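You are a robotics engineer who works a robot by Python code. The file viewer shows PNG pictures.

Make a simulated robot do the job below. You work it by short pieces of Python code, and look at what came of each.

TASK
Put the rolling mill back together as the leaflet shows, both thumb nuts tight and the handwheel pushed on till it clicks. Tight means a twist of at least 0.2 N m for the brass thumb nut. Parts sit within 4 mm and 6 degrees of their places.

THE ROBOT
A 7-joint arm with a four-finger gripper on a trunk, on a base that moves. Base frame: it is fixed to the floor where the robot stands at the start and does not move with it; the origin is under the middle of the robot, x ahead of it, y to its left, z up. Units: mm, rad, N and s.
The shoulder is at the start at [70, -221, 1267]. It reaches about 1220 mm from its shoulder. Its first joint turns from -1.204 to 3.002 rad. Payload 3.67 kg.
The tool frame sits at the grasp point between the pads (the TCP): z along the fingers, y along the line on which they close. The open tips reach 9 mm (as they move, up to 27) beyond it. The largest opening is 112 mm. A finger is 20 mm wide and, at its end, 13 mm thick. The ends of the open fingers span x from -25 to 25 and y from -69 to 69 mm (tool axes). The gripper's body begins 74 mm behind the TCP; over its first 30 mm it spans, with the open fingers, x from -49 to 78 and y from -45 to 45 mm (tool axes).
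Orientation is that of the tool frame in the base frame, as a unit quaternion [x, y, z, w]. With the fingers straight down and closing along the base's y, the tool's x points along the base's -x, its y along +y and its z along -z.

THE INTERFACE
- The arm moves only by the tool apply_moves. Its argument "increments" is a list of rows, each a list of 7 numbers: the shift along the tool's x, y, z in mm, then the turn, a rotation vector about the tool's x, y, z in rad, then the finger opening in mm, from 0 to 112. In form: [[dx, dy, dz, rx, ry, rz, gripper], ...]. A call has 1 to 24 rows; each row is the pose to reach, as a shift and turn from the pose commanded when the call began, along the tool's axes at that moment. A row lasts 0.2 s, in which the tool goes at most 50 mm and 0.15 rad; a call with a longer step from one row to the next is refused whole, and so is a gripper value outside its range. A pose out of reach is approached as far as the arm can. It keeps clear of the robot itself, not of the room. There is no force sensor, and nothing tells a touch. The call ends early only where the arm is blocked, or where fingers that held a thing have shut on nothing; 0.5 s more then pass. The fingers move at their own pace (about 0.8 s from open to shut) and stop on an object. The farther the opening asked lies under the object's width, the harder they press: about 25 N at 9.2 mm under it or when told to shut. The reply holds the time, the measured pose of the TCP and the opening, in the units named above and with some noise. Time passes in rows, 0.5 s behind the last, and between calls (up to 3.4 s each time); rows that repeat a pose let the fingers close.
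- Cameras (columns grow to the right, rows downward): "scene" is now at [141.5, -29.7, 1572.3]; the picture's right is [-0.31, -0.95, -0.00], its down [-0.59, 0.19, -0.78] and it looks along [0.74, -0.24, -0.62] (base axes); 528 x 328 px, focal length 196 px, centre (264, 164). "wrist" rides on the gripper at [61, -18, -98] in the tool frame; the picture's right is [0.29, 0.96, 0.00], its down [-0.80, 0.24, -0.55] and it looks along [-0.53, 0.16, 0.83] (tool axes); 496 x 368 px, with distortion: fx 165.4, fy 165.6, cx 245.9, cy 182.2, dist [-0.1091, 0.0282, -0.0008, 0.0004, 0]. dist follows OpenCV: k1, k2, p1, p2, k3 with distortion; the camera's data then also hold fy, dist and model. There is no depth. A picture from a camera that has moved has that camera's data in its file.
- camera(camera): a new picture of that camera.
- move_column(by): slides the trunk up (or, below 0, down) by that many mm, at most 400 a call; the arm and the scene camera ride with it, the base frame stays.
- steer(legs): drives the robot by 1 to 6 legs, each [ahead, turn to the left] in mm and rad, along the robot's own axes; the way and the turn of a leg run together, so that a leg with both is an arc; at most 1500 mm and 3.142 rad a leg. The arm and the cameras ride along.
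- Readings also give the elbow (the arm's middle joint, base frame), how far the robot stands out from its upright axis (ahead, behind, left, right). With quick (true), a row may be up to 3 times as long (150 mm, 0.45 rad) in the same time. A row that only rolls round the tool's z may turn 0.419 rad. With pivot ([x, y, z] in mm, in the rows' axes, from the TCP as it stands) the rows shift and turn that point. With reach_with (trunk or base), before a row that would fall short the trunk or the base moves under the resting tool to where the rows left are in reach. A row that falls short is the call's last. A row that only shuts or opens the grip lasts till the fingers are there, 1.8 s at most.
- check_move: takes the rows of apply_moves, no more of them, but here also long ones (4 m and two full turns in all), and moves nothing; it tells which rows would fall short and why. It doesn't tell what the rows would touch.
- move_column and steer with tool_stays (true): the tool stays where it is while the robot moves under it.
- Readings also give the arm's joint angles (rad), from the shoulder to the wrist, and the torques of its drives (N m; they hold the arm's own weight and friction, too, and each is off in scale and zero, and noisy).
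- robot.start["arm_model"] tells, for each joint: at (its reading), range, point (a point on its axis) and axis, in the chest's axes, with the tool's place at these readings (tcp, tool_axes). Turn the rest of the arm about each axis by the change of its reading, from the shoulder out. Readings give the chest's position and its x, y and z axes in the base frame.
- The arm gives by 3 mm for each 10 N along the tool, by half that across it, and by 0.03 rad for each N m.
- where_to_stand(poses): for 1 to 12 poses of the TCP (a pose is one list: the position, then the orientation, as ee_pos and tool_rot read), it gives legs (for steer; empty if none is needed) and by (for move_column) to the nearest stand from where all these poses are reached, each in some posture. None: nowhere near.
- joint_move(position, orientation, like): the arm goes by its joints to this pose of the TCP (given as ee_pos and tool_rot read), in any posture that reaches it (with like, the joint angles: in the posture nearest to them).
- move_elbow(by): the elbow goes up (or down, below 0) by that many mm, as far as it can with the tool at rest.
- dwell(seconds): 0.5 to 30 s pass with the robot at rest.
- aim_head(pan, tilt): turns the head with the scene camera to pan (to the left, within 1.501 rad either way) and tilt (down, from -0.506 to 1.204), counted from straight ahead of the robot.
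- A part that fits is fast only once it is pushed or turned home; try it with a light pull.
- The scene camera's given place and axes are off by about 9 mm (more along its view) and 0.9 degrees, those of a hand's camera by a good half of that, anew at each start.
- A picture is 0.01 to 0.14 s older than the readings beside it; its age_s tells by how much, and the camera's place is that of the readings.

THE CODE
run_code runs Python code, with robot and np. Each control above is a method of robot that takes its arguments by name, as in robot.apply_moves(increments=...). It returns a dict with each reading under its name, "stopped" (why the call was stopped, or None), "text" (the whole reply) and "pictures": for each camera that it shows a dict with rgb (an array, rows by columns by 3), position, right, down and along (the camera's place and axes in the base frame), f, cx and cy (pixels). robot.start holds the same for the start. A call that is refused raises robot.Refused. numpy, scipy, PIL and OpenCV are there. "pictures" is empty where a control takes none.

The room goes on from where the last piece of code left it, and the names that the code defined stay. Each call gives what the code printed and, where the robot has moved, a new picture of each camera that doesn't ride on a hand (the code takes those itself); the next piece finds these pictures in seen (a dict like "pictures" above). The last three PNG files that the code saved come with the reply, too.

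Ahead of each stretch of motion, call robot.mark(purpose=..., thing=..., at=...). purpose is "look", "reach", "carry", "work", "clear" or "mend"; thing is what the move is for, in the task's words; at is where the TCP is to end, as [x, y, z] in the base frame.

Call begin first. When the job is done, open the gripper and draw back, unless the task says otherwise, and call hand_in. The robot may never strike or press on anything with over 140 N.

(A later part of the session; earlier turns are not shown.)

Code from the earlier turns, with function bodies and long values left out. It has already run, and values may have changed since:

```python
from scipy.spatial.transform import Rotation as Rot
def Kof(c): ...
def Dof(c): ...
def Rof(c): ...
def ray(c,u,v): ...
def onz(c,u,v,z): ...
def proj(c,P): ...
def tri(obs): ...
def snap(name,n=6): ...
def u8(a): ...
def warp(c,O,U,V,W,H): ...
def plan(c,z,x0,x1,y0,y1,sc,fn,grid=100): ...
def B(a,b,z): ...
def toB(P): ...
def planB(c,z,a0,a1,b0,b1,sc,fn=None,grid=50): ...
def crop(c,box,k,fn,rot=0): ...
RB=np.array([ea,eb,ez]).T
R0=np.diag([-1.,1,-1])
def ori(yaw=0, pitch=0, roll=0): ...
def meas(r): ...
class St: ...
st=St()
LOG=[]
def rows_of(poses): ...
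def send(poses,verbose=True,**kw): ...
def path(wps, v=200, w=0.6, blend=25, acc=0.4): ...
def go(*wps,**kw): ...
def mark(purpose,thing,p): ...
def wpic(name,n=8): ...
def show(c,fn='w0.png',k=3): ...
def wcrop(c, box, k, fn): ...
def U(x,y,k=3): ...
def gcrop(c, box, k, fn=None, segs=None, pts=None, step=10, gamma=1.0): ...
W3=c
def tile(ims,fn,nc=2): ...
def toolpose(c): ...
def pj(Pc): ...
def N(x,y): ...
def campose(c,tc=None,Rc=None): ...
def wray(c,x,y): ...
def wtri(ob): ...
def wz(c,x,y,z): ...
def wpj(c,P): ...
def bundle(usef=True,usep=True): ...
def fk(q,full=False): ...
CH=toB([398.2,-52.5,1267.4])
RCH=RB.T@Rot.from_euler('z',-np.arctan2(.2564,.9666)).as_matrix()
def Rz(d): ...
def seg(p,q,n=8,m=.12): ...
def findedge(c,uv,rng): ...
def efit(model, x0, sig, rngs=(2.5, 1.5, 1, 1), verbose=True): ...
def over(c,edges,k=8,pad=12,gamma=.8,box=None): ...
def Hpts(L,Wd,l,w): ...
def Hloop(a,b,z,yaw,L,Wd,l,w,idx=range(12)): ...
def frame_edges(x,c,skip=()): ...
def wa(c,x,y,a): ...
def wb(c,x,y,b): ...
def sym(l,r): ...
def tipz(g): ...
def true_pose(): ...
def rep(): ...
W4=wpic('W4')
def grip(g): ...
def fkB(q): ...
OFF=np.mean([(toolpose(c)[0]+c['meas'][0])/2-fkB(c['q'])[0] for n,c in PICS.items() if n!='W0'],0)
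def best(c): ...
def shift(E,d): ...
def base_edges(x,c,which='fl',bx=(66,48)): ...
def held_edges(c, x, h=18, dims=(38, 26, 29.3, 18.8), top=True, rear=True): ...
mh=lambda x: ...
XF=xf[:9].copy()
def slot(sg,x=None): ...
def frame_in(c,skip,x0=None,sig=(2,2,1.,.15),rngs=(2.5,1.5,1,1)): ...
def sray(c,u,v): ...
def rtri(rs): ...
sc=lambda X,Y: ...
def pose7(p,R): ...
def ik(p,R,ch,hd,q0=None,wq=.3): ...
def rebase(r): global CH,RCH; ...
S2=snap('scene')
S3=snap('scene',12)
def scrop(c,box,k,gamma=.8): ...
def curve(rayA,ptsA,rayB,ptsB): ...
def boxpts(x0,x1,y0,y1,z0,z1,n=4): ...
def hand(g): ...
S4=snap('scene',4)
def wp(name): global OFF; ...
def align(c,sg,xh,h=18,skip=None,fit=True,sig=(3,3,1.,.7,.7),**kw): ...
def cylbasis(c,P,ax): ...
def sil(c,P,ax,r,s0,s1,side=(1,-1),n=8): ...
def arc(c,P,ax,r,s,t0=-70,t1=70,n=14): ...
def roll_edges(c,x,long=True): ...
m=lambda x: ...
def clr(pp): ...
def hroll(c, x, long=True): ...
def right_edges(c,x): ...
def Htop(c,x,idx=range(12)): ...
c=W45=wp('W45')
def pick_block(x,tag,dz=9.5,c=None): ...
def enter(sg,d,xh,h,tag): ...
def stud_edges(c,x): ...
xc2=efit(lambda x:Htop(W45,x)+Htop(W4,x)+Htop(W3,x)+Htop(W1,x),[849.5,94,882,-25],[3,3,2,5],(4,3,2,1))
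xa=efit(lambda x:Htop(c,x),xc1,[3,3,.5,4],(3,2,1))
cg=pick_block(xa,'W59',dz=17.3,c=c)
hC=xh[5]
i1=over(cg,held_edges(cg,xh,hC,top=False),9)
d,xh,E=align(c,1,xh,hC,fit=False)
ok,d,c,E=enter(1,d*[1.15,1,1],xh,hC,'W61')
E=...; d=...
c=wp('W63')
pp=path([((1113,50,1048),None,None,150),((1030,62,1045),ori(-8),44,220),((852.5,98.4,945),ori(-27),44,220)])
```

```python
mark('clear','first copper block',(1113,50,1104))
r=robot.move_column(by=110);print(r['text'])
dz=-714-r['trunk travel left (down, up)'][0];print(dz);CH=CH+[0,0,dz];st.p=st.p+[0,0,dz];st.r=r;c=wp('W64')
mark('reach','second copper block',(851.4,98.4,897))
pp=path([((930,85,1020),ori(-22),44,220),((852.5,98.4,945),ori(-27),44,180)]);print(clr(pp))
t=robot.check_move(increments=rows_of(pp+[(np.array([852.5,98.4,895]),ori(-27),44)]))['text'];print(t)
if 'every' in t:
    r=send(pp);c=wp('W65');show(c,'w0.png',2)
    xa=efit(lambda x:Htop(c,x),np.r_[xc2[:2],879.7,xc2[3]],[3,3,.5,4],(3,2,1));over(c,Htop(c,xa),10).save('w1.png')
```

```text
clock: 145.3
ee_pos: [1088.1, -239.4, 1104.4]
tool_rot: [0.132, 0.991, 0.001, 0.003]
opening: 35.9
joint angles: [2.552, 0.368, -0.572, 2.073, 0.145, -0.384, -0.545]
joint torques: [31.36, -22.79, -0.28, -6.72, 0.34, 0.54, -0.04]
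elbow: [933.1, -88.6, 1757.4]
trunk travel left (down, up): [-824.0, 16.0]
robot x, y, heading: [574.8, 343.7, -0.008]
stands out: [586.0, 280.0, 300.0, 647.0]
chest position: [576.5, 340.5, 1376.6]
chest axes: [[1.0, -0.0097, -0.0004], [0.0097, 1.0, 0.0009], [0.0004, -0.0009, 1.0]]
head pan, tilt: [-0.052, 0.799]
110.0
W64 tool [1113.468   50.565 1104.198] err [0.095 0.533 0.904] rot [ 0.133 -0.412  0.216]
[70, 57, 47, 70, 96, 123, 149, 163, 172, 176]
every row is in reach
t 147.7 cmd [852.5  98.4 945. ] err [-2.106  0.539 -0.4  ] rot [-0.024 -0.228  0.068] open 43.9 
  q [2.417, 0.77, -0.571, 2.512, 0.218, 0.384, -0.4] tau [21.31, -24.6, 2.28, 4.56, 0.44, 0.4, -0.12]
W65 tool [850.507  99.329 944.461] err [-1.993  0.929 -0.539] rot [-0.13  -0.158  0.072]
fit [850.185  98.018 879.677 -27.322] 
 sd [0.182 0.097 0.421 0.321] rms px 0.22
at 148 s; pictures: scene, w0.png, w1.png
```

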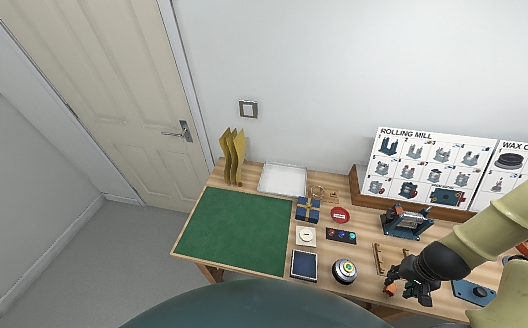

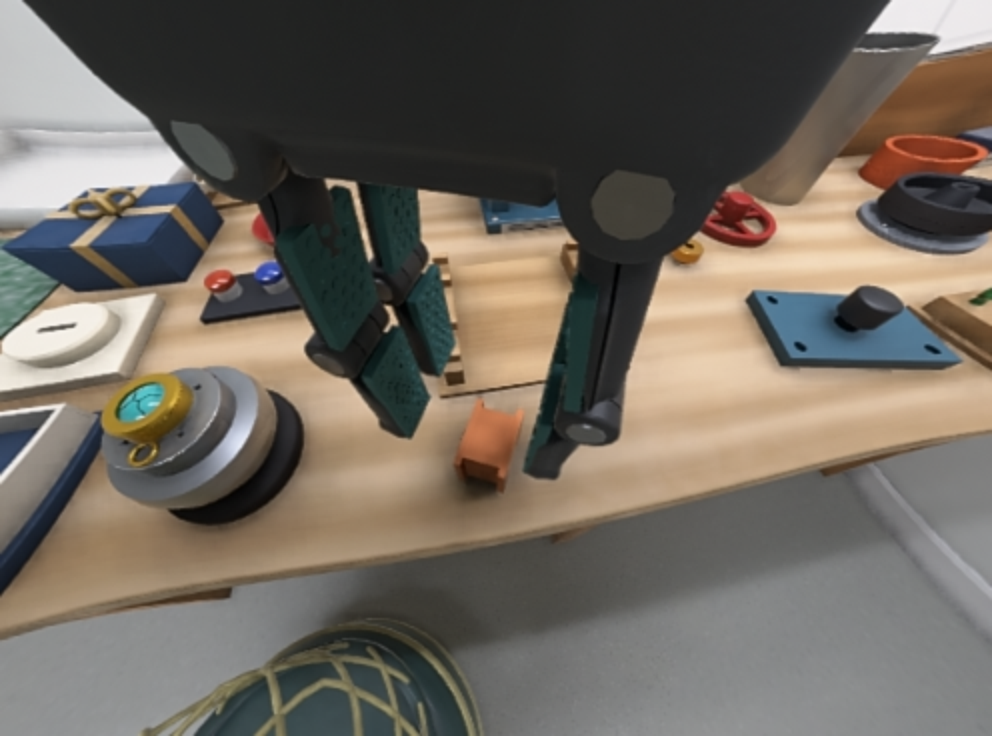

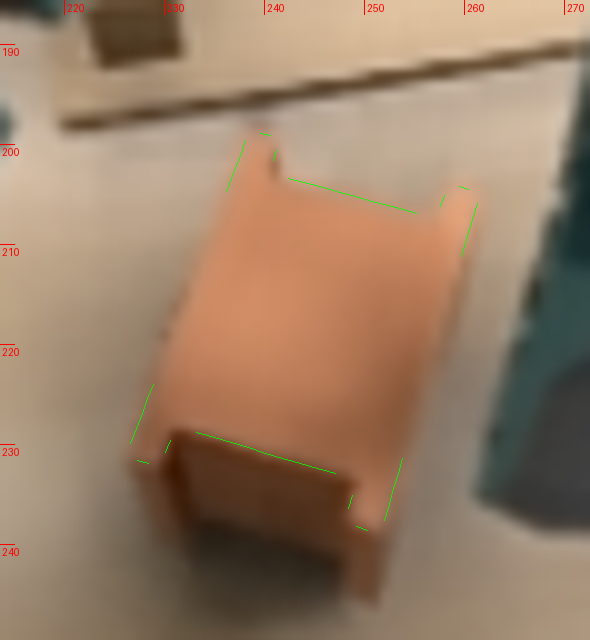

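```python
cg=pick_block(xa,'W66',dz=18.6,c=c)
xh=efit(lambda x:held_edges(cg,x,hC,top=False),[0,-.05,879.7-cg['tool'][0][2],0.2,0.2],(3,.15,.6,.5,.3));i1=over(cg,held_edges(cg,xh,hC,top=False),9)
mark('carry','second copper block',(1110,-55,995))
r=go((st.p+[3,-3,15],None,None,90),(st.p+[25,-20,65],None,None,160),((1045,-50,1058),ori(-.45),None,220),((1111,-54.7,1058),None,None,150),((1111,-54.7,1038),None,None,70))
c=wp('W67');d,xh,E=align(c,-1,xh,hC,fit=False);tile([i1,over(c,held_edges(c,xh,hC,top=False),9)],'w1.png');over(c,E,7).save('w0.png')
```

```text
t 149.1 cmd [851.779  97.274 897.577] err [-0.761  2.039  0.323] rot [-0.126 -0.102 -0.12 ] open 43.9 
  q [2.285, 0.845, -0.476, 2.45, 0.213, 0.438, -0.4] tau [21.38, -21.04, 2.32, 5.75, 0.35, 0.48, -0.06]
W66a tool [851.311  99.697 897.477] err [-0.469  2.423 -0.1  ] rot [-0.122 -0.069 -0.07 ]
t 149.6 cmd [851.779  97.274 897.577] err [-0.697  2.574 -0.077] rot [-0.114  0.012 -0.12 ] open 26.0 
  q [2.283, 0.845, -0.475, 2.45, 0.215, 0.44, -0.4] tau [20.49, -22.52, 2.58, 5.55, 0.32, 0.68, -0.04]
W66b tool [851.155  99.984 897.091] err [-0.624  2.71  -0.486] rot [-0.172 -0.013 -0.111]
fit [  0.413   0.08  -17.676  -0.104   0.486] 
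 sd [0.189 0.141 0.384 0.351 0.279] rms px 0.24
t 152.7 cmd [1111.   -54.7 1038. ] err [ 2.445 -0.694  1.5  ] rot [-0.114 -0.015 -0.167] open 26.0 
  q [2.484, 0.571, -0.632, 1.929, 0.042, -0.368, -0.6] tau [30.93, -28.85, 0.34, -6.68, 0.35, 0.53, -0.1]
W67 tool [1112.021  -55.253 1039.304] err [ 1.021 -0.553  1.304] rot [-0.143 -0.094 -0.185]
fit [1110.361   -2.399  977.385   -0.422] 
 sd [0.105 0.192 0.358 0.081] rms px 0.38
slot - block bottom [ -2.286   0.411 -14.541] block rot [-0.139  0.391 -0.739]
at 153 s; pictures: scene, w1.png, w0.png
```

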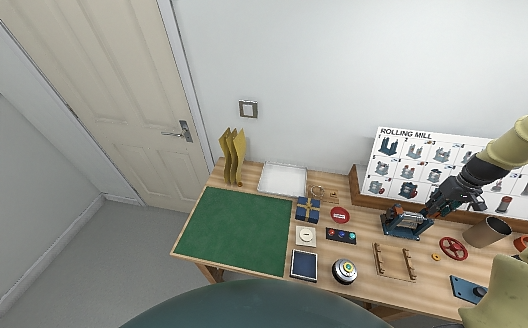

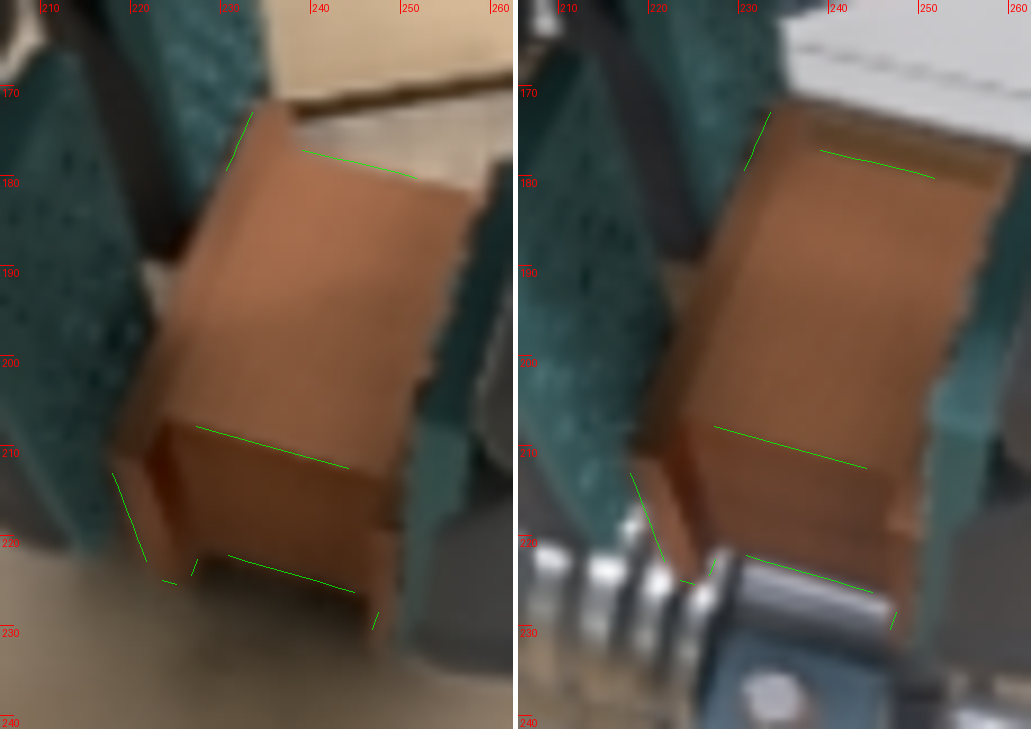

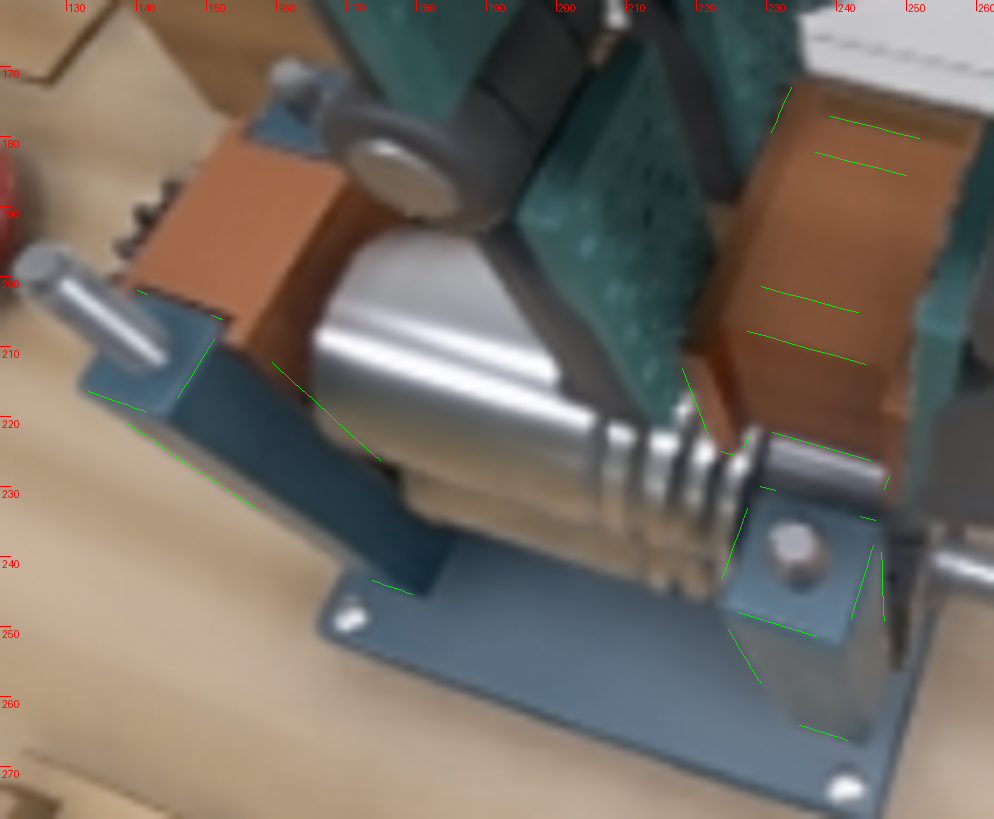

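```python
xh[1]=-.05
ok,d,c,E=enter(-1,d*[1.2,1,1],xh,hC,'W68');print(ok)
if ok:
    r=go((st.p+[d[0],d[1],-8],None,None,40),(st.p+[d[0],d[1],d[2]-31.5],None,None,40));c=wp('W69');d,_,E=align(c,-1,xh,hC,fit=False)
show(c,'w1.png',2)
def circ(P,r,t0=0,t1=345,n=18,R=np.eye(3)): t=np.radians(np.linspace(t0,t1,n));return P+r*np.c_[np.cos(t),np.sin(t),0*t]@R.T
def cap_edges(c,x,holes=(0,1,2,3),sides='fblr',knob=True):
    a,b,z,yaw,La,Lb,ha,hb,rh,zk,rk=x;R=Rz(yaw);T=lambda p:R@np.array(p,float)+[a,b,z];E=[]
    for i,(sa,sb) in enumerate(((-1,1),(-1,-1),(1,1),(1,-1))):
        if i in holes: E.append((c,circ(T([sa*ha/2,sb*hb/2,0]),rh)))
    d={'f':([-La/2,-Lb/2,0],[-La/2,Lb/2,0]),'b':([La/2,10,0],[La/2,Lb/2,0]),'l':([-La/2,Lb/2,0],[La/2,Lb/2,0]),'r':([-La/2,-Lb/2,0],[La/2,-Lb/2,0])}
    E+=[(c,seg(T(d[k][0]),T(d[k][1]),10)) for k in sides]
    if knob: E.append((c,circ(T([0,0,zk]),rk,-120,30,12)))
    return E
print(wtri({'W1':(384.9,327.1),'W4':N(1049,457)}),wtri({'W1':(384.1,355.6),'W4':N(1026,559)}),wtri({'W3':N(1249,669),'W4':N(1381,576)}),wtri({'W3':N(1253,785),'W4':N(1429,719)}),wtri({'W3':N(1163,637),'W4':N(1283,513)}))
```

```text
t 154.0 cmd [1108.942  -54.391 1026.959] err [ 0.541 -0.512  0.341] rot [-0.128  0.099 -0.167] open 26.0 
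  q [2.466, 0.583, -0.623, 1.927, 0.04, -0.353, -0.602] tau [30.42, -28.11, 1.46, -7.02, 0.31, 0.66, -0.19]
W68a0 tool [1109.231  -54.792 1027.931] err [ 0.289 -0.401  0.971] rot [-0.126  0.009 -0.103]
fit [1109.618   -2.317  977.962   -0.334] 
 sd [0.1   0.154 0.302 0.085] rms px 0.39
slot - block bottom [-0.073  0.148 -2.59 ] block rot [-0.123  0.494 -0.657]
t 155.1 cmd [1108.899  -54.302 1018.369] err [-0.318 -0.325  1.531] rot [-0.227 -0.029 -0.167] open 26.0 
  q [2.452, 0.59, -0.614, 1.927, 0.04, -0.337, -0.6] tau [30.94, -27.82, 2.44, -5.22, 0.63, 0.21, -0.14]
W68b tool [1108.805  -53.892 1019.515] err [-0.094  0.41   1.146] rot [-0.23  -0.06  -0.118]
fit [1109.759   -2.3    978.351   -0.4  ] 
 sd [0.094 0.136 0.307 0.077] rms px 0.43
slot - block bottom [ 0.379 -0.649  6.214] block rot [-0.227  0.425 -0.672]
True
t 156.5 cmd [1109.277  -54.951  993.083] err [1.101 0.184 1.317] rot [-0.128  0.099 -0.167] open 26.0 
  q [2.407, 0.618, -0.586, 1.909, 0.038, -0.309, -0.599] tau [30.57, -28.05, 1.97, -5.53, 0.34, 0.39, -0.01]
W69 tool [1110.045  -54.193  994.496] err [0.767 0.758 1.413] rot [-0.134 -0.059 -0.091]
fit [1110.727   -1.626  977.668   -0.298] 
 sd [0.083 0.132 0.222 0.068] rms px 0.38
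slot - block bottom [ 0.199  0.247 30.55 ] block rot [-0.131  0.426 -0.645]
[ 929.665 -149.553  860.809] [ 883.06  -139.84   860.414] [ 908.632 -252.208  862.062] [ 861.155 -241.568  862.651] [ 894.19  -194.926  890.236]
at 157 s; pictures: scene, w1.png
```

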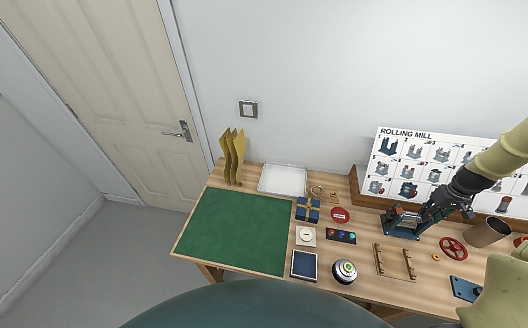

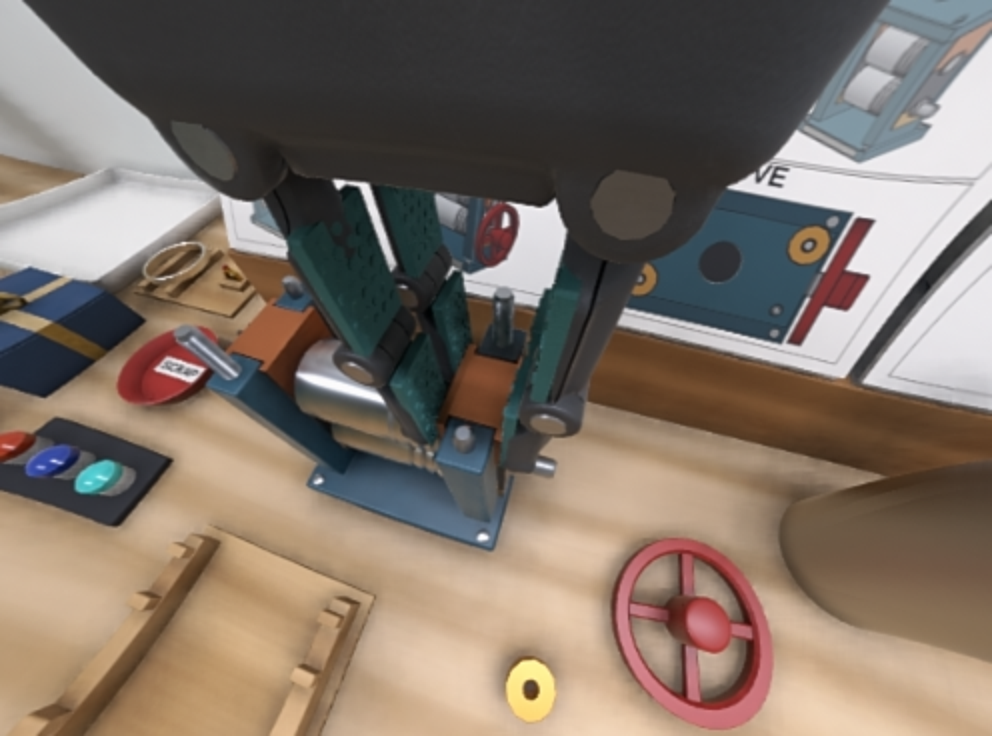

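```python
mark('clear','second copper block',(1109,-55,1045))
r=grip(36);c=W70=wp('W70');gcrop(c,(100,130,290,290),5,'w2.png')
mark('reach','cap plate',(895.6,-195.8,898))
pp=path([((1109,-55,1048),None,None,150),((1030,-110,1045),ori(-4),50,220),((896,-195.8,945),ori(-11.7),50,220)]);print(clr(pp),robot.check_move(increments=rows_of(pp))['text'])
r=send(pp);c=W71=wp('W71');show(c,'w0.png',2)
m=lambda x:cap_edges(W71,x,(0,1,3),'fr')+shift(cap_edges(W3,x,(1,3),'r')+cap_edges(W4,x,(0,1,2,3),'bl'),[0,0,0])+cap_edges(W45,x,(0,1,3),'r')
xk=efit(m,[895.6,-195.8,862,-11.7,70,128,48,105,4.8,28,13],[3,3,1,2,5,5,1,1,1,3,2],(4,3,2,1));over(c,m(xk),6).save('w1.png')
```

```text
t 157.1 cmd [1109.277  -54.951  993.083] err [0.326 1.529 1.417] rot [-0.015  0.114 -0.167] open 36.0 
  q [2.405, 0.618, -0.585, 1.908, 0.038, -0.311, -0.599] tau [30.34, -24.97, 0.47, -5.99, 0.26, 0.59, -0.16]
W70 tool [1109.608  -53.46   993.991] err [0.33  1.491 0.908] rot [-0.064  0.033 -0.097]
[9, 17, 16, 33, 35, 51, 79, 110, 141, 158, 165] every row is in reach
t 160.6 cmd [ 896.  -195.8  945. ] err [-1.158  3.514  2.3  ] rot [ 0.121 -0.226 -0.36 ] open 50.1 
  q [2.723, 0.901, -1.044, 2.023, -0.044, -0.145, -0.75] tau [13.21, -40.29, 1.82, -3.73, 0.09, 0.47, -0.19]
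W71 tool [ 894.824 -189.953  948.34 ] err [-1.176  5.847  3.34 ] rot [-0.07  -0.245 -0.25 ]
fit [ 894.662 -195.349  862.4    -11.491   68.041  129.366   47.306  104.484    4.543   27.488   14.325] 
 sd [0.087 0.093 0.116 0.056 0.288 0.185 0.131 0.141 0.04  0.179 0.151] rms px 0.33
at 161 s; pictures: scene, w2.png, w0.png, w1.png
```

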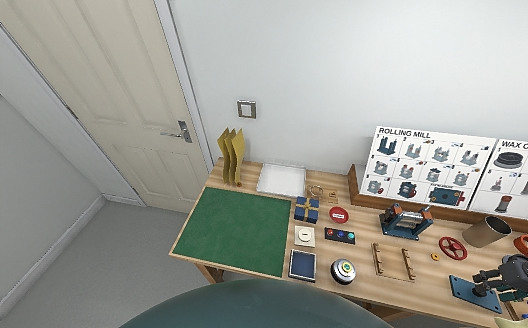

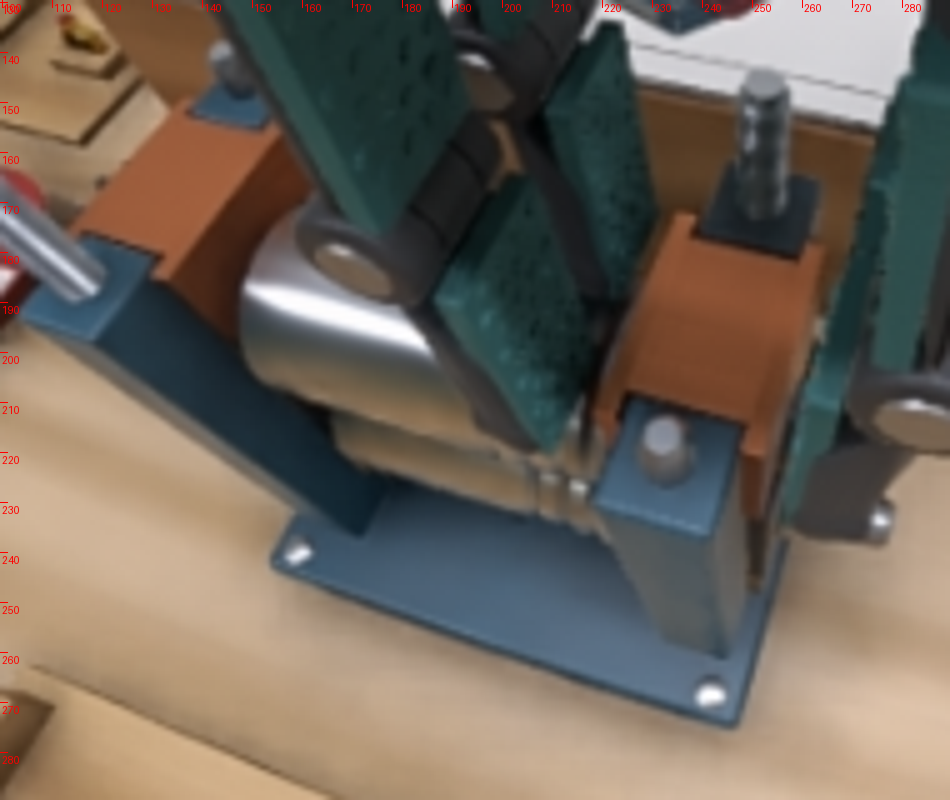

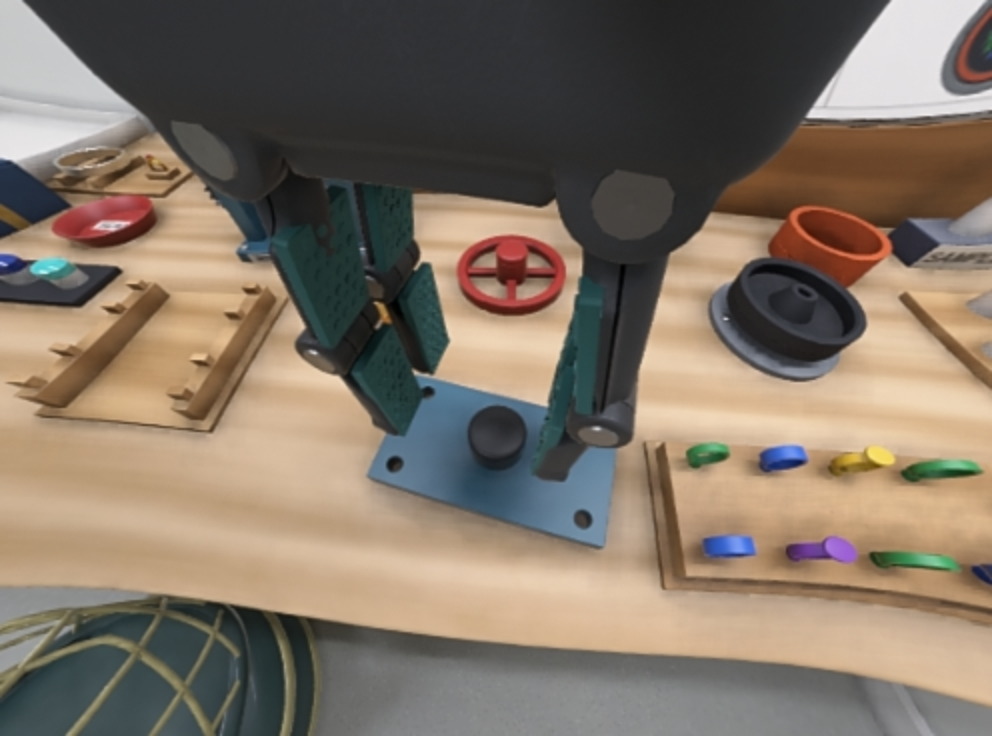

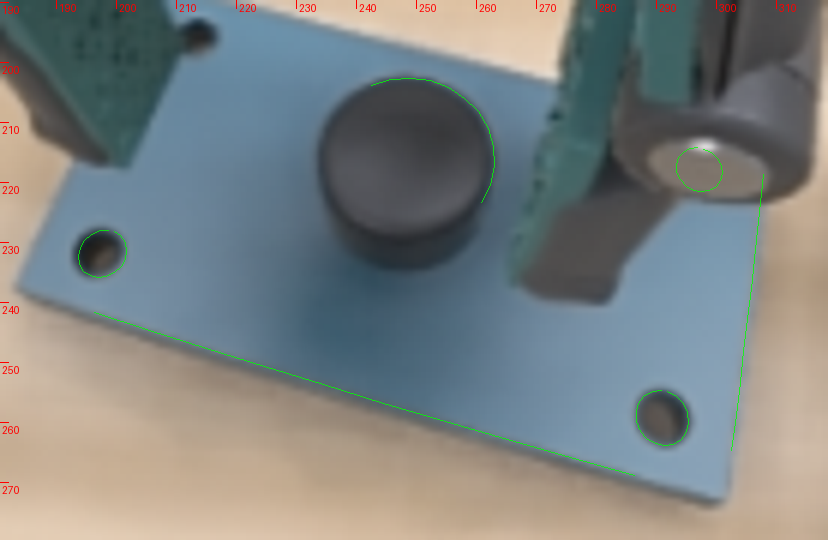

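```python
print(st.r['text']);print(toolpose(c)[0],c['meas'][0],fkB(c['q'])[0],OFF)
x1=efit(lambda x:cap_edges(c,np.r_[x,xk[4:]],(0,1,2),'r'),xk[:4],[4,4,1.5,1],(3,2,1));print(x1[:3]-c['tool'][0])
```

```text
clock: 160.6
ee_pos: [814.5, -417.5, 947.3]
tool_rot: [0.234, 0.972, 0.001, 0.002]
opening: 50.1
joint angles: [2.723, 0.901, -1.044, 2.023, -0.044, -0.145, -0.75]
joint torques: [13.21, -40.29, 1.82, -3.73, 0.09, 0.47, -0.19]
elbow: [776.4, -305.8, 1642.8]
joints allow a turn about the tool's z of: [4.887, -2.967]
trunk travel left (down, up): [-824.0, 16.0]
robot x, y, heading: [574.8, 343.7, -0.008]
stands out: [305.0, 280.0, 300.0, 819.0]
chest position: [574.2, 334.3, 1376.4]
chest axes: [[1.0, -0.0098, -0.0002], [0.0098, 0.9999, 0.0066], [0.0002, -0.0066, 1.0]]
head pan, tilt: [-0.052, 0.799]
[ 895.714 -191.713  947.036] [ 894.842 -192.286  947.3  ] [ 893.841 -185.786  951.667] [ 0.529 -2.121 -2.155]
fit [ 894.278 -195.091  864.382  -11.518] 
 sd [0.123 0.086 0.273 0.102] rms px 0.28
[ -0.546  -5.138 -83.959]
at 161 s; pictures: none, as the robot has not moved
```

```python
def fkr(r):
    ax=np.array(r['chest axes']);up=toB(ax[2]);T=Rot.from_rotvec([-up[1],up[0],0]).as_matrix();P,R=fk(r['joint angles']);o=np.array([CH[0],CH[1],100])
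    return o+T@(CH+[0,0,-824-r['trunk travel left (down, up)'][0]]+RCH@P-o),T@RCH@R
OFF=(toolpose(c)[0]+c['meas'][0])/2-fkr(st.r)[0];print(OFF)
def wp(name):
    global OFF
    c=wpic(name);f,R=fkr(st.r);p,Rc=toolpose(c);OFF=.7*OFF+.3*((p+c['meas'][0])/2-f)
    c['tool']=p,R=(.5*(f+OFF)+.25*p+.25*c['meas'][0],Rot.from_matrix([R,Rc,Rc,c['meas'][1]]).mean().as_matrix())
    print(name,'tool',p,'err',p-st.p,'rot',np.degrees(Rot.from_matrix(R@st.R.T).as_rotvec()),'lean',st.r['chest axes'][2][:2],'OFF',OFF);return c
t=st.p+[-.5,-5.1,0];t[2]=945-84+26.2+7
r=go((t+[0,0,25],ori(-11.4),None,70),(t,None,None,60));c=W72=wp('W72');show(c,'w0.png',2)
x1=efit(lambda x:cap_edges(c,np.r_[x,xk[4:]],(0,1),'r'),np.r_[c['tool'][0]-[0,0,33.2],-11.5],[4,4,1.5,1],(4,3,2,1));print(x1[:3]-c['tool'][0]);over(c,cap_edges(c,np.r_[x1,xk[4:]]),5).save('w1.png')
```

```text
[-0.179 -0.844  0.544]
t 162.3 cmd [ 895.5 -200.9  894.2] err [ 0.352  0.602 -1.5  ] rot [ 0.24  -0.337 -0.076] open 50.1 
  q [2.641, 0.981, -0.979, 1.979, -0.059, -0.089, -0.745] tau [13.39, -40.94, 1.42, -2.41, 0.48, 0.5, -0.01]
W72 tool [ 896.414 -199.234  893.87 ] err [ 0.914  1.666 -0.33 ] rot [ 0.258 -0.327 -0.065] lean [-0.0001, -0.0143] OFF [-0.238 -1.053  0.686]
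fit [ 895.921 -196.298  862.667  -11.593] 
 sd [0.099 0.073 0.162 0.096] rms px 0.32
[ -0.492   2.936 -31.203]
at 162 s; pictures: scene, w0.png, w1.png
```

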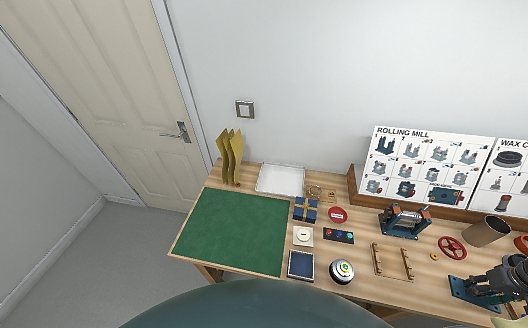

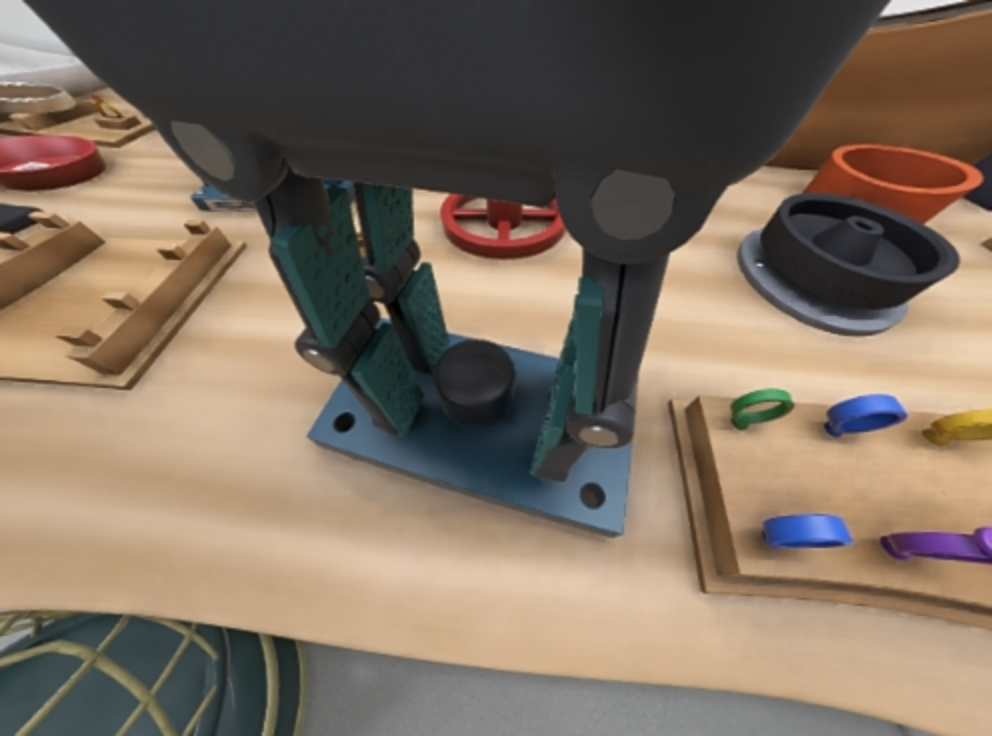

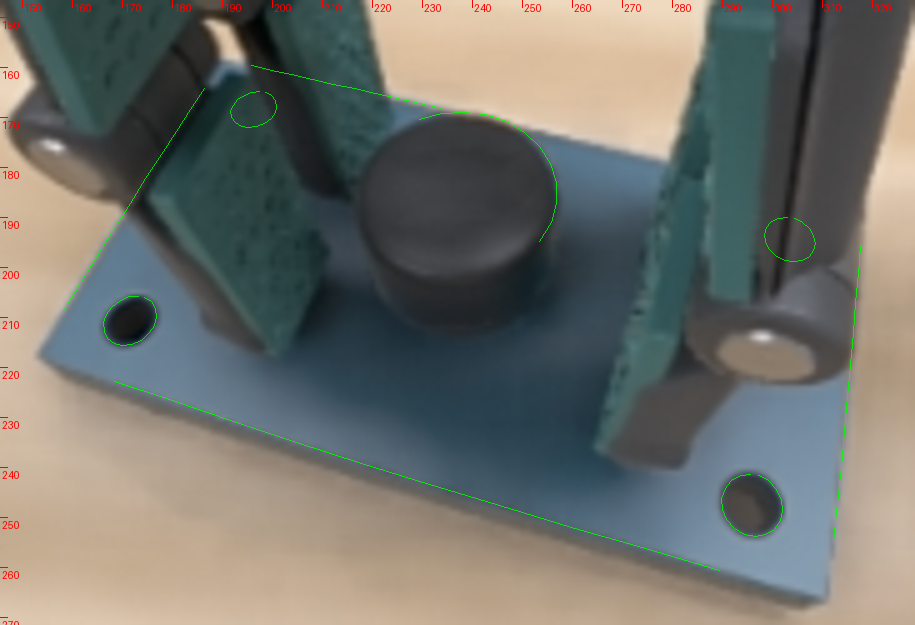

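```python
print(st.r['text'])
for nm,s_ in(('S2',S2),('S3',S3),('S4',S4),('seen',seen['scene']),('now',robot.camera(camera='scene')['pictures']['scene'])): print(nm,s_['position'],np.array(s_['right'])*1000,np.array(s_['along'])*1000)
print(true_pose()[0],toolpose(W72)[0])
c2=snap('wrist');print(np.abs(c2['rgb']-W72['rgb']).mean())
for L in LOG[-45:]:
    q=L[4];P,R,pts,axs=fk(q,True);print(L[0].round(),'tau',L[5][:2],'elbow',pts[3].round(),'wrist',pts[5].round())
```

```text
clock: 162.3
ee_pos: [813.4, -425.5, 892.7]
tool_rot: [0.229, 0.973, 0.002, 0.003]
opening: 50.1
joint angles: [2.641, 0.981, -0.979, 1.979, -0.059, -0.089, -0.745]
joint torques: [13.39, -40.94, 1.42, -2.41, 0.48, 0.5, -0.01]
elbow: [782.7, -330.5, 1595.2]
joints allow a turn about the tool's z of: [4.887, -3.142]
trunk travel left (down, up): [-824.0, 16.0]
robot x, y, heading: [574.8, 343.7, -0.008]
stands out: [302.0, 280.0, 300.0, 826.0]
chest position: [575.2, 324.6, 1379.0]
chest axes: [[1.0, -0.0098, -0.0001], [0.0098, 0.9999, 0.0143], [-0.0001, -0.0143, 0.9999]]
head pan, tilt: [-0.052, 0.799]
S2 [ 715.2  336.7 1559.9] [ -62.6 -998.     0.1] [ 695.2  -43.6 -717.5]
S3 [ 715.3  336.2 1560.7] [ -61.8 -998.1   -0.4] [ 695.1  -42.8 -717.6]
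S4 [ 715.   336.7 1559.8] [ -61.7 -998.1   -0.1] [ 695.2  -42.9 -717.5]
seen [ 714.6  313.  1671.5] [ -61.8 -998.   -14.2] [ 695.4  -32.8 -717.9]
now [ 714.6  313.  1671.5] [ -61.8 -998.   -14.2] [ 695.4  -32.8 -717.9]
[ 896.836 -198.656  895.371] [ 896.836 -198.656  895.371]
3.79151235244273
[1146.  133.  950.] tau [33.6, -22.98] elbow [ 355. -496.  340.] wrist [ 568. -504.  -92.]
[1143.  133.  900.] tau [35.55, -20.93] elbow [ 393. -493.  306.] wrist [ 566. -505. -143.]
[1143.  133.  900.] tau [35.49, -20.84] elbow [ 392. -494.  306.] wrist [ 567. -505. -142.]
[1110.   50. 1058.] tau [30.67, -22.76] elbow [ 318. -404.  421.] wrist [ 514. -575.   15.]
[1111.   50. 1032.] tau [31.0, -23.33] elbow [ 331. -418.  406.] wrist [ 516. -576.  -10.]
[1110.   48. 1030.] tau [31.05, -23.91] elbow [ 332. -422.  404.] wrist [ 514. -579.  -13.]
[1110.   50. 1030.] tau [31.17, -23.51] elbow [ 332. -422.  404.] wrist [ 514. -578.  -13.]
[1109.   51. 1030.] tau [31.33, -22.22] elbow [ 333. -421.  404.] wrist [ 514. -576.  -14.]
[1109.   50. 1024.] tau [31.22, -22.99] elbow [ 335. -423.  401.] wrist [ 513. -576.  -20.]
[1110.   49.  953.] tau [29.75, -21.0] elbow [ 371. -455.  355.] wrist [ 514. -577.  -88.]
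[1110.   49.  953.] tau [31.72, -23.22] elbow [ 371. -457.  354.] wrist [ 513. -578.  -90.]
[902. -79. 950.] tau [15.26, -31.03] elbow [ 228. -549.  374.] wrist [ 278. -650.  -94.]
[904. -79. 900.] tau [16.93, -33.46] elbow [ 248. -582.  332.] wrist [ 283. -651. -143.]
[904. -79. 900.] tau [16.89, -33.27] elbow [ 247. -582.  332.] wrist [ 282. -651. -144.]
[1110.  -54. 1040.] tau [27.18, -29.46] elbow [ 297. -478.  393.] wrist [ 485. -678.   -3.]
[1112.  -55. 1032.] tau [29.26, -30.58] elbow [ 302. -482.  387.] wrist [ 487. -678.  -12.]
[1112.  -55. 1023.] tau [28.46, -30.77] elbow [ 307. -484.  383.] wrist [ 489. -677.  -18.]
[1111.  -56.  951.] tau [25.86, -26.35] elbow [ 335. -517.  338.] wrist [ 488. -678.  -89.]
[1111.  -56.  951.] tau [28.82, -29.58] elbow [ 335. -518.  336.] wrist [ 488. -680.  -91.]
[919.  61. 950.] tau [21.38, -24.21] elbow [ 295. -491.  385.] wrist [ 331. -518.  -95.]
[921.  61. 895.] tau [25.08, -22.25] elbow [ 365. -497.  329.] wrist [ 333. -519. -150.]
[921.  61. 895.] tau [25.45, -22.53] elbow [ 366. -497.  329.] wrist [ 333. -519. -151.]
[1111.    0. 1030.] tau [29.19, -35.51] elbow [ 236. -539.  378.] wrist [ 502. -624.  -14.]
[1111.   -1.  986.] tau [29.83, -36.19] elbow [ 262. -550.  356.] wrist [ 500. -625.  -56.]
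[1111.    0.  971.] tau [31.34, -34.68] elbow [ 277. -549.  349.] wrist [ 502. -621.  -70.]
[1111.   -0.  957.] tau [29.85, -34.36] elbow [ 283. -554.  340.] wrist [ 501. -623.  -84.]
[1111.   -0.  957.] tau [26.07, -30.53] elbow [ 286. -552.  340.] wrist [ 502. -622.  -85.]
[1057.  138.  945.] tau [33.03, -16.39] elbow [ 407. -372.  367.] wrist [ 482. -476.  -97.]
[1058.  136.  896.] tau [33.53, -15.93] elbow [ 428. -413.  327.] wrist [ 483. -480. -147.]
[1058.  136.  896.] tau [33.42, -16.99] elbow [ 428. -412.  327.] wrist [ 484. -481. -146.]
[1110.   50. 1046.] tau [30.67, -22.37] elbow [ 330. -404.  413.] wrist [ 514. -576.    3.]
[1114.   50. 1028.] tau [30.21, -21.95] elbow [ 342. -412.  402.] wrist [ 517. -577.  -15.]
[1114.   50. 1019.] tau [31.4, -22.91] elbow [ 346. -417.  396.] wrist [ 517. -578.  -24.]
[1113.   50.  993.] tau [31.69, -22.53] elbow [ 360. -429.  380.] wrist [ 518. -577.  -50.]
[1113.   50.  993.] tau [30.72, -21.56] elbow [ 358. -430.  381.] wrist [ 517. -577.  -50.]
[852.  98. 945.] tau [21.31, -24.6] elbow [ 331. -598.  249.] wrist [ 276. -464. -210.]
[852.  97. 898.] tau [21.38, -21.04] elbow [ 342. -621.  194.] wrist [ 277. -464. -257.]
[852.  97. 898.] tau [20.49, -22.52] elbow [ 343. -621.  193.] wrist [ 277. -464. -257.]
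[1111.  -55. 1038.] tau [30.93, -28.85] elbow [ 353. -521.  319.] wrist [ 489. -678. -115.]
[1109.  -54. 1027.] tau [30.42, -28.11] elbow [ 357. -525.  311.] wrist [ 488. -678. -126.]
[1109.  -54. 1018.] tau [30.94, -27.82] elbow [ 360. -528.  306.] wrist [ 487. -676. -135.]
[1109.  -55.  993.] tau [30.57, -28.05] elbow [ 369. -539.  286.] wrist [ 488. -676. -160.]
[1109.  -55.  993.] tau [30.34, -24.97] elbow [ 369. -539.  285.] wrist [ 488. -676. -161.]
[ 896. -196.  945.] tau [13.21, -40.29] elbow [ 208. -649.  265.] wrist [ 245. -750. -204.]
[ 896. -201.  894.] tau [13.39, -40.94] elbow [ 214. -670.  222.] wrist [ 245. -750. -252.]
at 162 s; pictures: none, as the robot has not moved
```

```python
mark('mend','cap plate',(895.5,-197,930))
r=go(((895.5,-198,932),None,None,100));print(st.r['chest axes'])
r=robot.steer(legs=[[0,-0.66]],tool_stays=True);print(r['text'])
def rebase2(r):
    global CH,RCH,OFF
    ax=np.array(r['chest axes']);RCH=RB.T@Rz(np.degrees(np.arctan2(ax[0][1],ax[0][0])));CH=toB(r['chest position'])-[0,0,-824-r['trunk travel left (down, up)'][0]]
    mp,mR=meas(r);tp,tR=true_pose();OFF=(mp+tp)/2-fkr(r)[0];st.r=r;print('chest',CH,'old cmd',st.p,'now',(mp+tp)/2,np.degrees(Rot.from_matrix(tR@st.R.T).as_rotvec()),OFF);return (mp+tp)/2,tR
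pn,Rn=rebase2(r);c=wp('W73');show(c,'w0.png',2)
```

```text
t 164.3 cmd [ 895.5 -198.   932. ] err [-0.798 -4.574 -4.8  ] rot [ 0.351 -0.218 -0.076] open 50.1 
  q [2.705, 0.942, -1.033, 1.983, -0.059, -0.147, -0.754] tau [14.0, -41.22, 0.82, -2.95, 0.41, 0.52, -0.04]
[[1.0, -0.0098, -0.0001], [0.0098, 0.9999, 0.0066], [0.0, -0.0066, 1.0]]
clock: 170.4
ee_pos: [799.8, -427.7, 930.3]
tool_rot: [0.236, 0.972, 0.003, 0.001]
opening: 50.1
joint angles: [2.126, 0.328, -0.192, 1.813, 0.002, -0.281, -0.586]
joint torques: [44.13, -11.81, 1.29, -5.53, 0.29, 0.58, -0.05]
elbow: [718.6, -284.2, 1601.2]
trunk travel left (down, up): [-823.0, 17.0]
robot x, y, heading: [573.2, 341.1, -0.683]
stands out: [726.0, 280.0, 300.0, 516.0]
chest position: [573.3, 342.6, 1374.8]
chest axes: [[0.7746, -0.6324, -0.0001], [0.6324, 0.7746, 0.0008], [-0.0004, -0.0007, 1.0]]
head pan, tilt: [-0.052, 0.799]
chest [ 464.998  479.4   1375.8  ] old cmd [ 895.5 -198.   932. ] now [ 883.635 -206.131  929.862] [ 0.345 -0.082 -0.891] [1.288 1.37  0.072]
W73 tool [ 883.635 -206.131  929.862] err [-11.865  -8.131  -2.138] rot [ 0.326 -0.116 -0.921] lean [-0.0004, -0.0007] OFF [1.288 1.37  0.072]
at 170 s; pictures: scene, w0.png
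```

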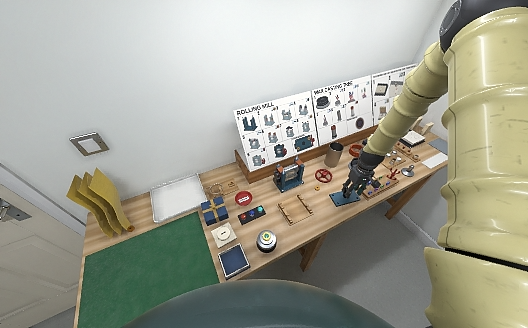

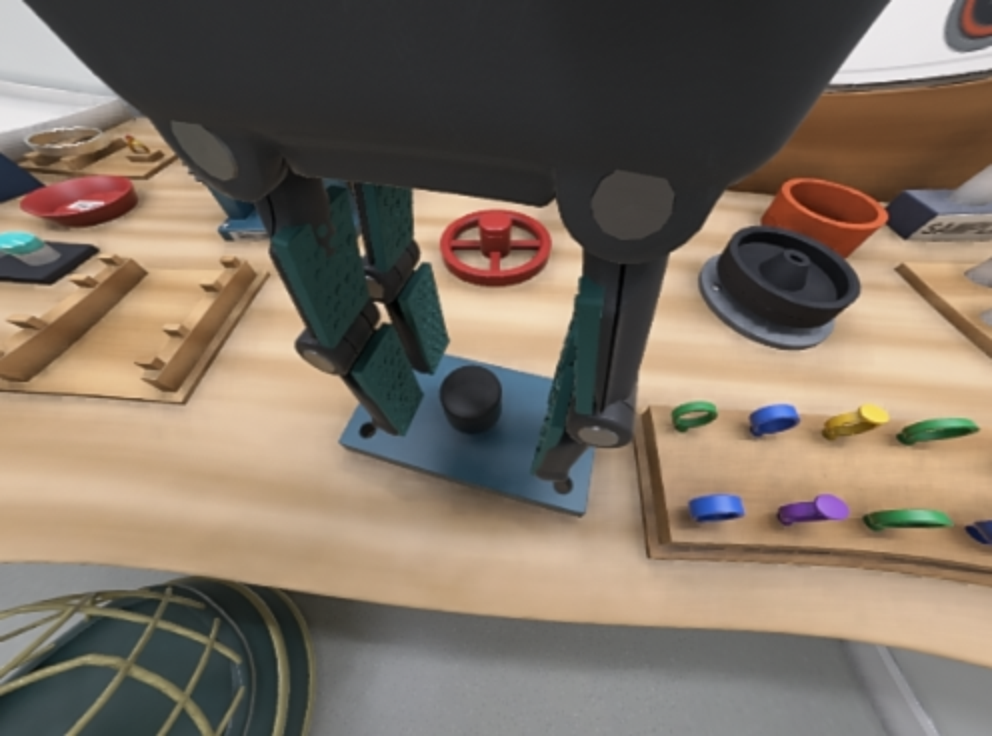

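```python
st.p,st.R=pn.copy(),c['tool'][1].copy()
def capfit(c,x0,holes=(0,1),sides='r'):
    x=efit(lambda x:cap_edges(c,np.r_[x,xk[4:]],holes,sides),x0,[4,4,1.5,1],(4,3,2,1));print('cap - tool',x[:3]-c['tool'][0]);return x
x1=capfit(c,[895.3,-195.8,862.5,-11.5],(0,))
mark('reach','cap plate',(895.6,-195.8,895))
r=go(((x1[0],x1[1],921),ori(-11.5),None,50));c=wp('W74');x1=capfit(c,x1)
d=x1[:3]+[0,0,32.5]-c['tool'][0]
if np.abs(d[:2]).max()<6:
    r=go((st.p+d,None,None,60));c=wp('W75');x1=capfit(c,x1)
show(c,'w0.png',2)
```

```text
fit [ 894.509 -197.837  863.447  -11.996] 
 sd [0.246 0.114 0.311 0.241] rms px 0.34
cap - tool [ 10.874   8.293 -66.415]
t 172.4 cmd [ 894.509 -197.837  921.   ] err [1.921 3.492 3.2  ] rot [-0.118  0.111  0.024] open 50.1 
  q [2.107, 0.298, -0.178, 1.806, 0.007, -0.274, -0.574] tau [46.38, -10.82, 1.69, -4.98, 0.46, 0.42, -0.08]
W74 tool [ 896.504 -194.129  923.719] err [1.996 3.708 2.719] rot [-0.138  0.076  0.097] lean [-0.0001, -0.0003] OFF [1.377 1.444 0.189]
fit [ 895.427 -196.764  862.869  -11.41 ] 
 sd [0.114 0.088 0.236 0.107] rms px 0.26
cap - tool [ -1.077  -2.635 -60.851]
t 173.7 cmd [ 893.431 -200.472  892.649] err [1.766 3.001 2.951] rot [-0.118  0.111  0.024] open 50.1 
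  q [2.054, 0.312, -0.162, 1.777, 0.003, -0.253, -0.576] tau [46.11, -9.61, 0.31, -4.99, 0.18, 0.65, -0.11]
W75 tool [ 895.271 -196.54   894.771] err [1.84  3.932 2.122] rot [-0.055  0.186  0.07 ] lean [-0.0001, -0.0005] OFF [1.537 1.118 0.17 ]
fit [ 895.425 -196.573  861.921  -11.536] 
 sd [0.099 0.073 0.169 0.093] rms px 0.32
cap - tool [  0.154  -0.033 -32.851]
at 174 s; pictures: scene, w0.png
```

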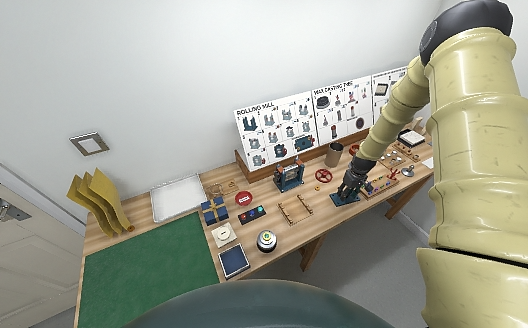

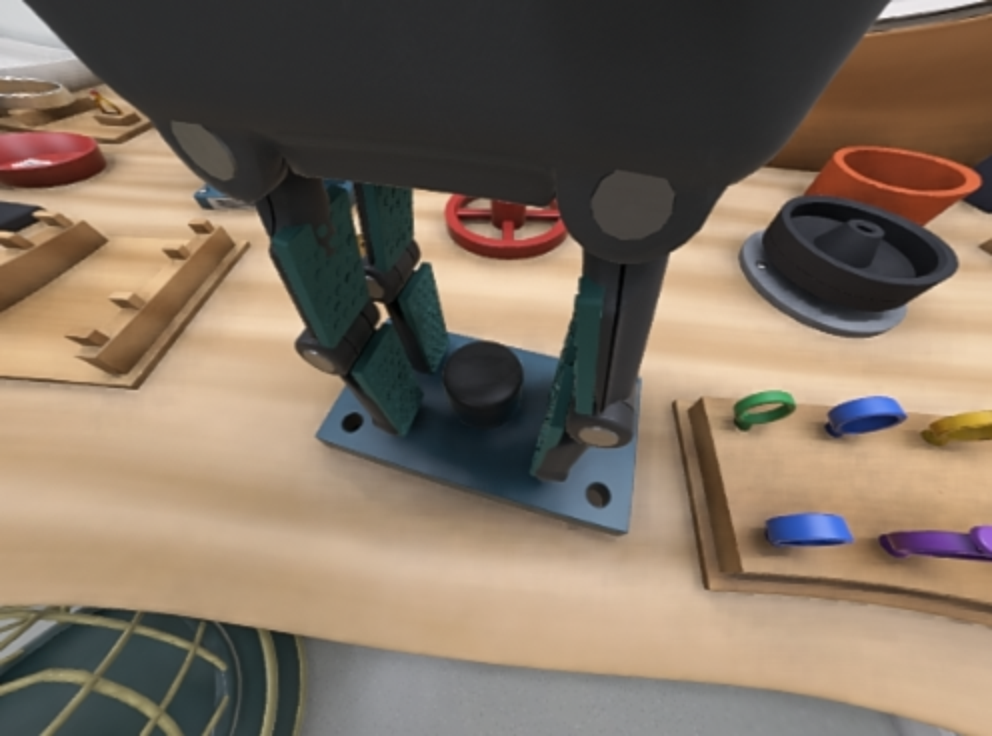

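```python
st.p=st.p+[1.9,3.8,2.0]
r=grip(13);c=W76=wp('W76')
mark('carry','cap plate',(1110,-2.3,1023))
r=go((st.p+[0,0,45],None,None,110),((1010,-80,1062),ori(-2),None,180),((1110,-2.3,1064),ori(-.4),None,130));c=W77=wp('W77');show(c)
def hcap(c,x):
    p,R=c['tool'];M=R@R0;Rb=M@Rot.from_euler('zyx',x[3:6],degrees=True).as_matrix();o=p+M@x[:3];T=lambda v:o+Rb@np.array(v,float);La,Lb,ha,hb,rh=xk[4:9]
    E=[(c,circ(T([-ha/2,s_*hb/2,0]),rh,R=Rb)) for s_ in(1,-1)]+[(c,circ(T([ha/2,-hb/2,0]),rh,R=Rb))]
    E+=[(c,seg(T(a),T(b),10)) for a,b in(([-La/2,-Lb/2,0],[-La/2,Lb/2,0]),([-La/2,-Lb/2,0],[La/2,-Lb/2,0]),([-La/2,Lb/2,0],[-8,Lb/2,0]),([La/2,-Lb/2,0],[La/2,-48,0]))]
    return E,o,Rb
xq0=efit(lambda x:hcap(W76,x)[0],[0,0,-32.7,0,0,0],[2,2,1,2,.3,.3],(3,2,1))
xq=efit(lambda x:hcap(c,x)[0],xq0,[2,2,1,2,1,1],(3,2,1));print(hcap(c,xq)[1],np.degrees(Rot.from_matrix(hcap(c,xq)[2]).as_rotvec()),np.degrees(Rot.from_matrix(hcap(W76,xq0)[2]).as_rotvec()))
over(c,hcap(c,xq)[0]+frame_edges(XF,c,('RL','RR','tf','tl','tr','tb1','tb2')),7).save('w1.png')
```

```text
t 174.2 cmd [ 895.331 -196.672  894.649] err [-1.295  0.442 -0.949] rot [-0.118  0.111  0.024] open 28.1 
  q [2.054, 0.312, -0.162, 1.777, 0.003, -0.253, -0.576] tau [46.83, -10.93, -0.27, -5.87, 0.19, 0.69, -0.05]
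W76 tool [ 895.206 -196.525  894.45 ] err [-0.125  0.147 -0.199] rot [-0.059  0.081  0.063] lean [-0.0001, -0.0005] OFF [1.594 0.95  0.011]
t 177.7 cmd [1110.    -2.3 1064. ] err [ 1.774 -0.533 -0.5  ] rot [-0.015  0.114  0.01 ] open 28.1 
  q [2.248, -0.08, 0.01, 1.681, 0.079, -0.564, -0.412] tau [55.34, 0.65, 0.43, -11.49, 0.18, 0.54, -0.15]
W77 tool [1111.396   -3.061 1063.731] err [ 1.396 -0.761 -0.269] rot [-0.065  0.014  0.012] lean [0.0004, -0.0008] OFF [1.549 0.967 0.001]
fit [ -0.404  -0.271 -32.287  -0.132  -0.02   -0.303] 
 sd [0.084 0.105 0.122 0.112 0.244 0.275] rms px 0.22
fit [ -0.466  -0.18  -32.349  -0.137   0.064  -0.487] 
 sd [0.096 0.136 0.13  0.139 0.447 0.425] rms px 0.23
[1110.922   -3.274 1031.382] [-0.552  0.079 -0.525] [ -0.371   0.084 -11.568]
at 178 s; pictures: scene, w0.png, w1.png
```

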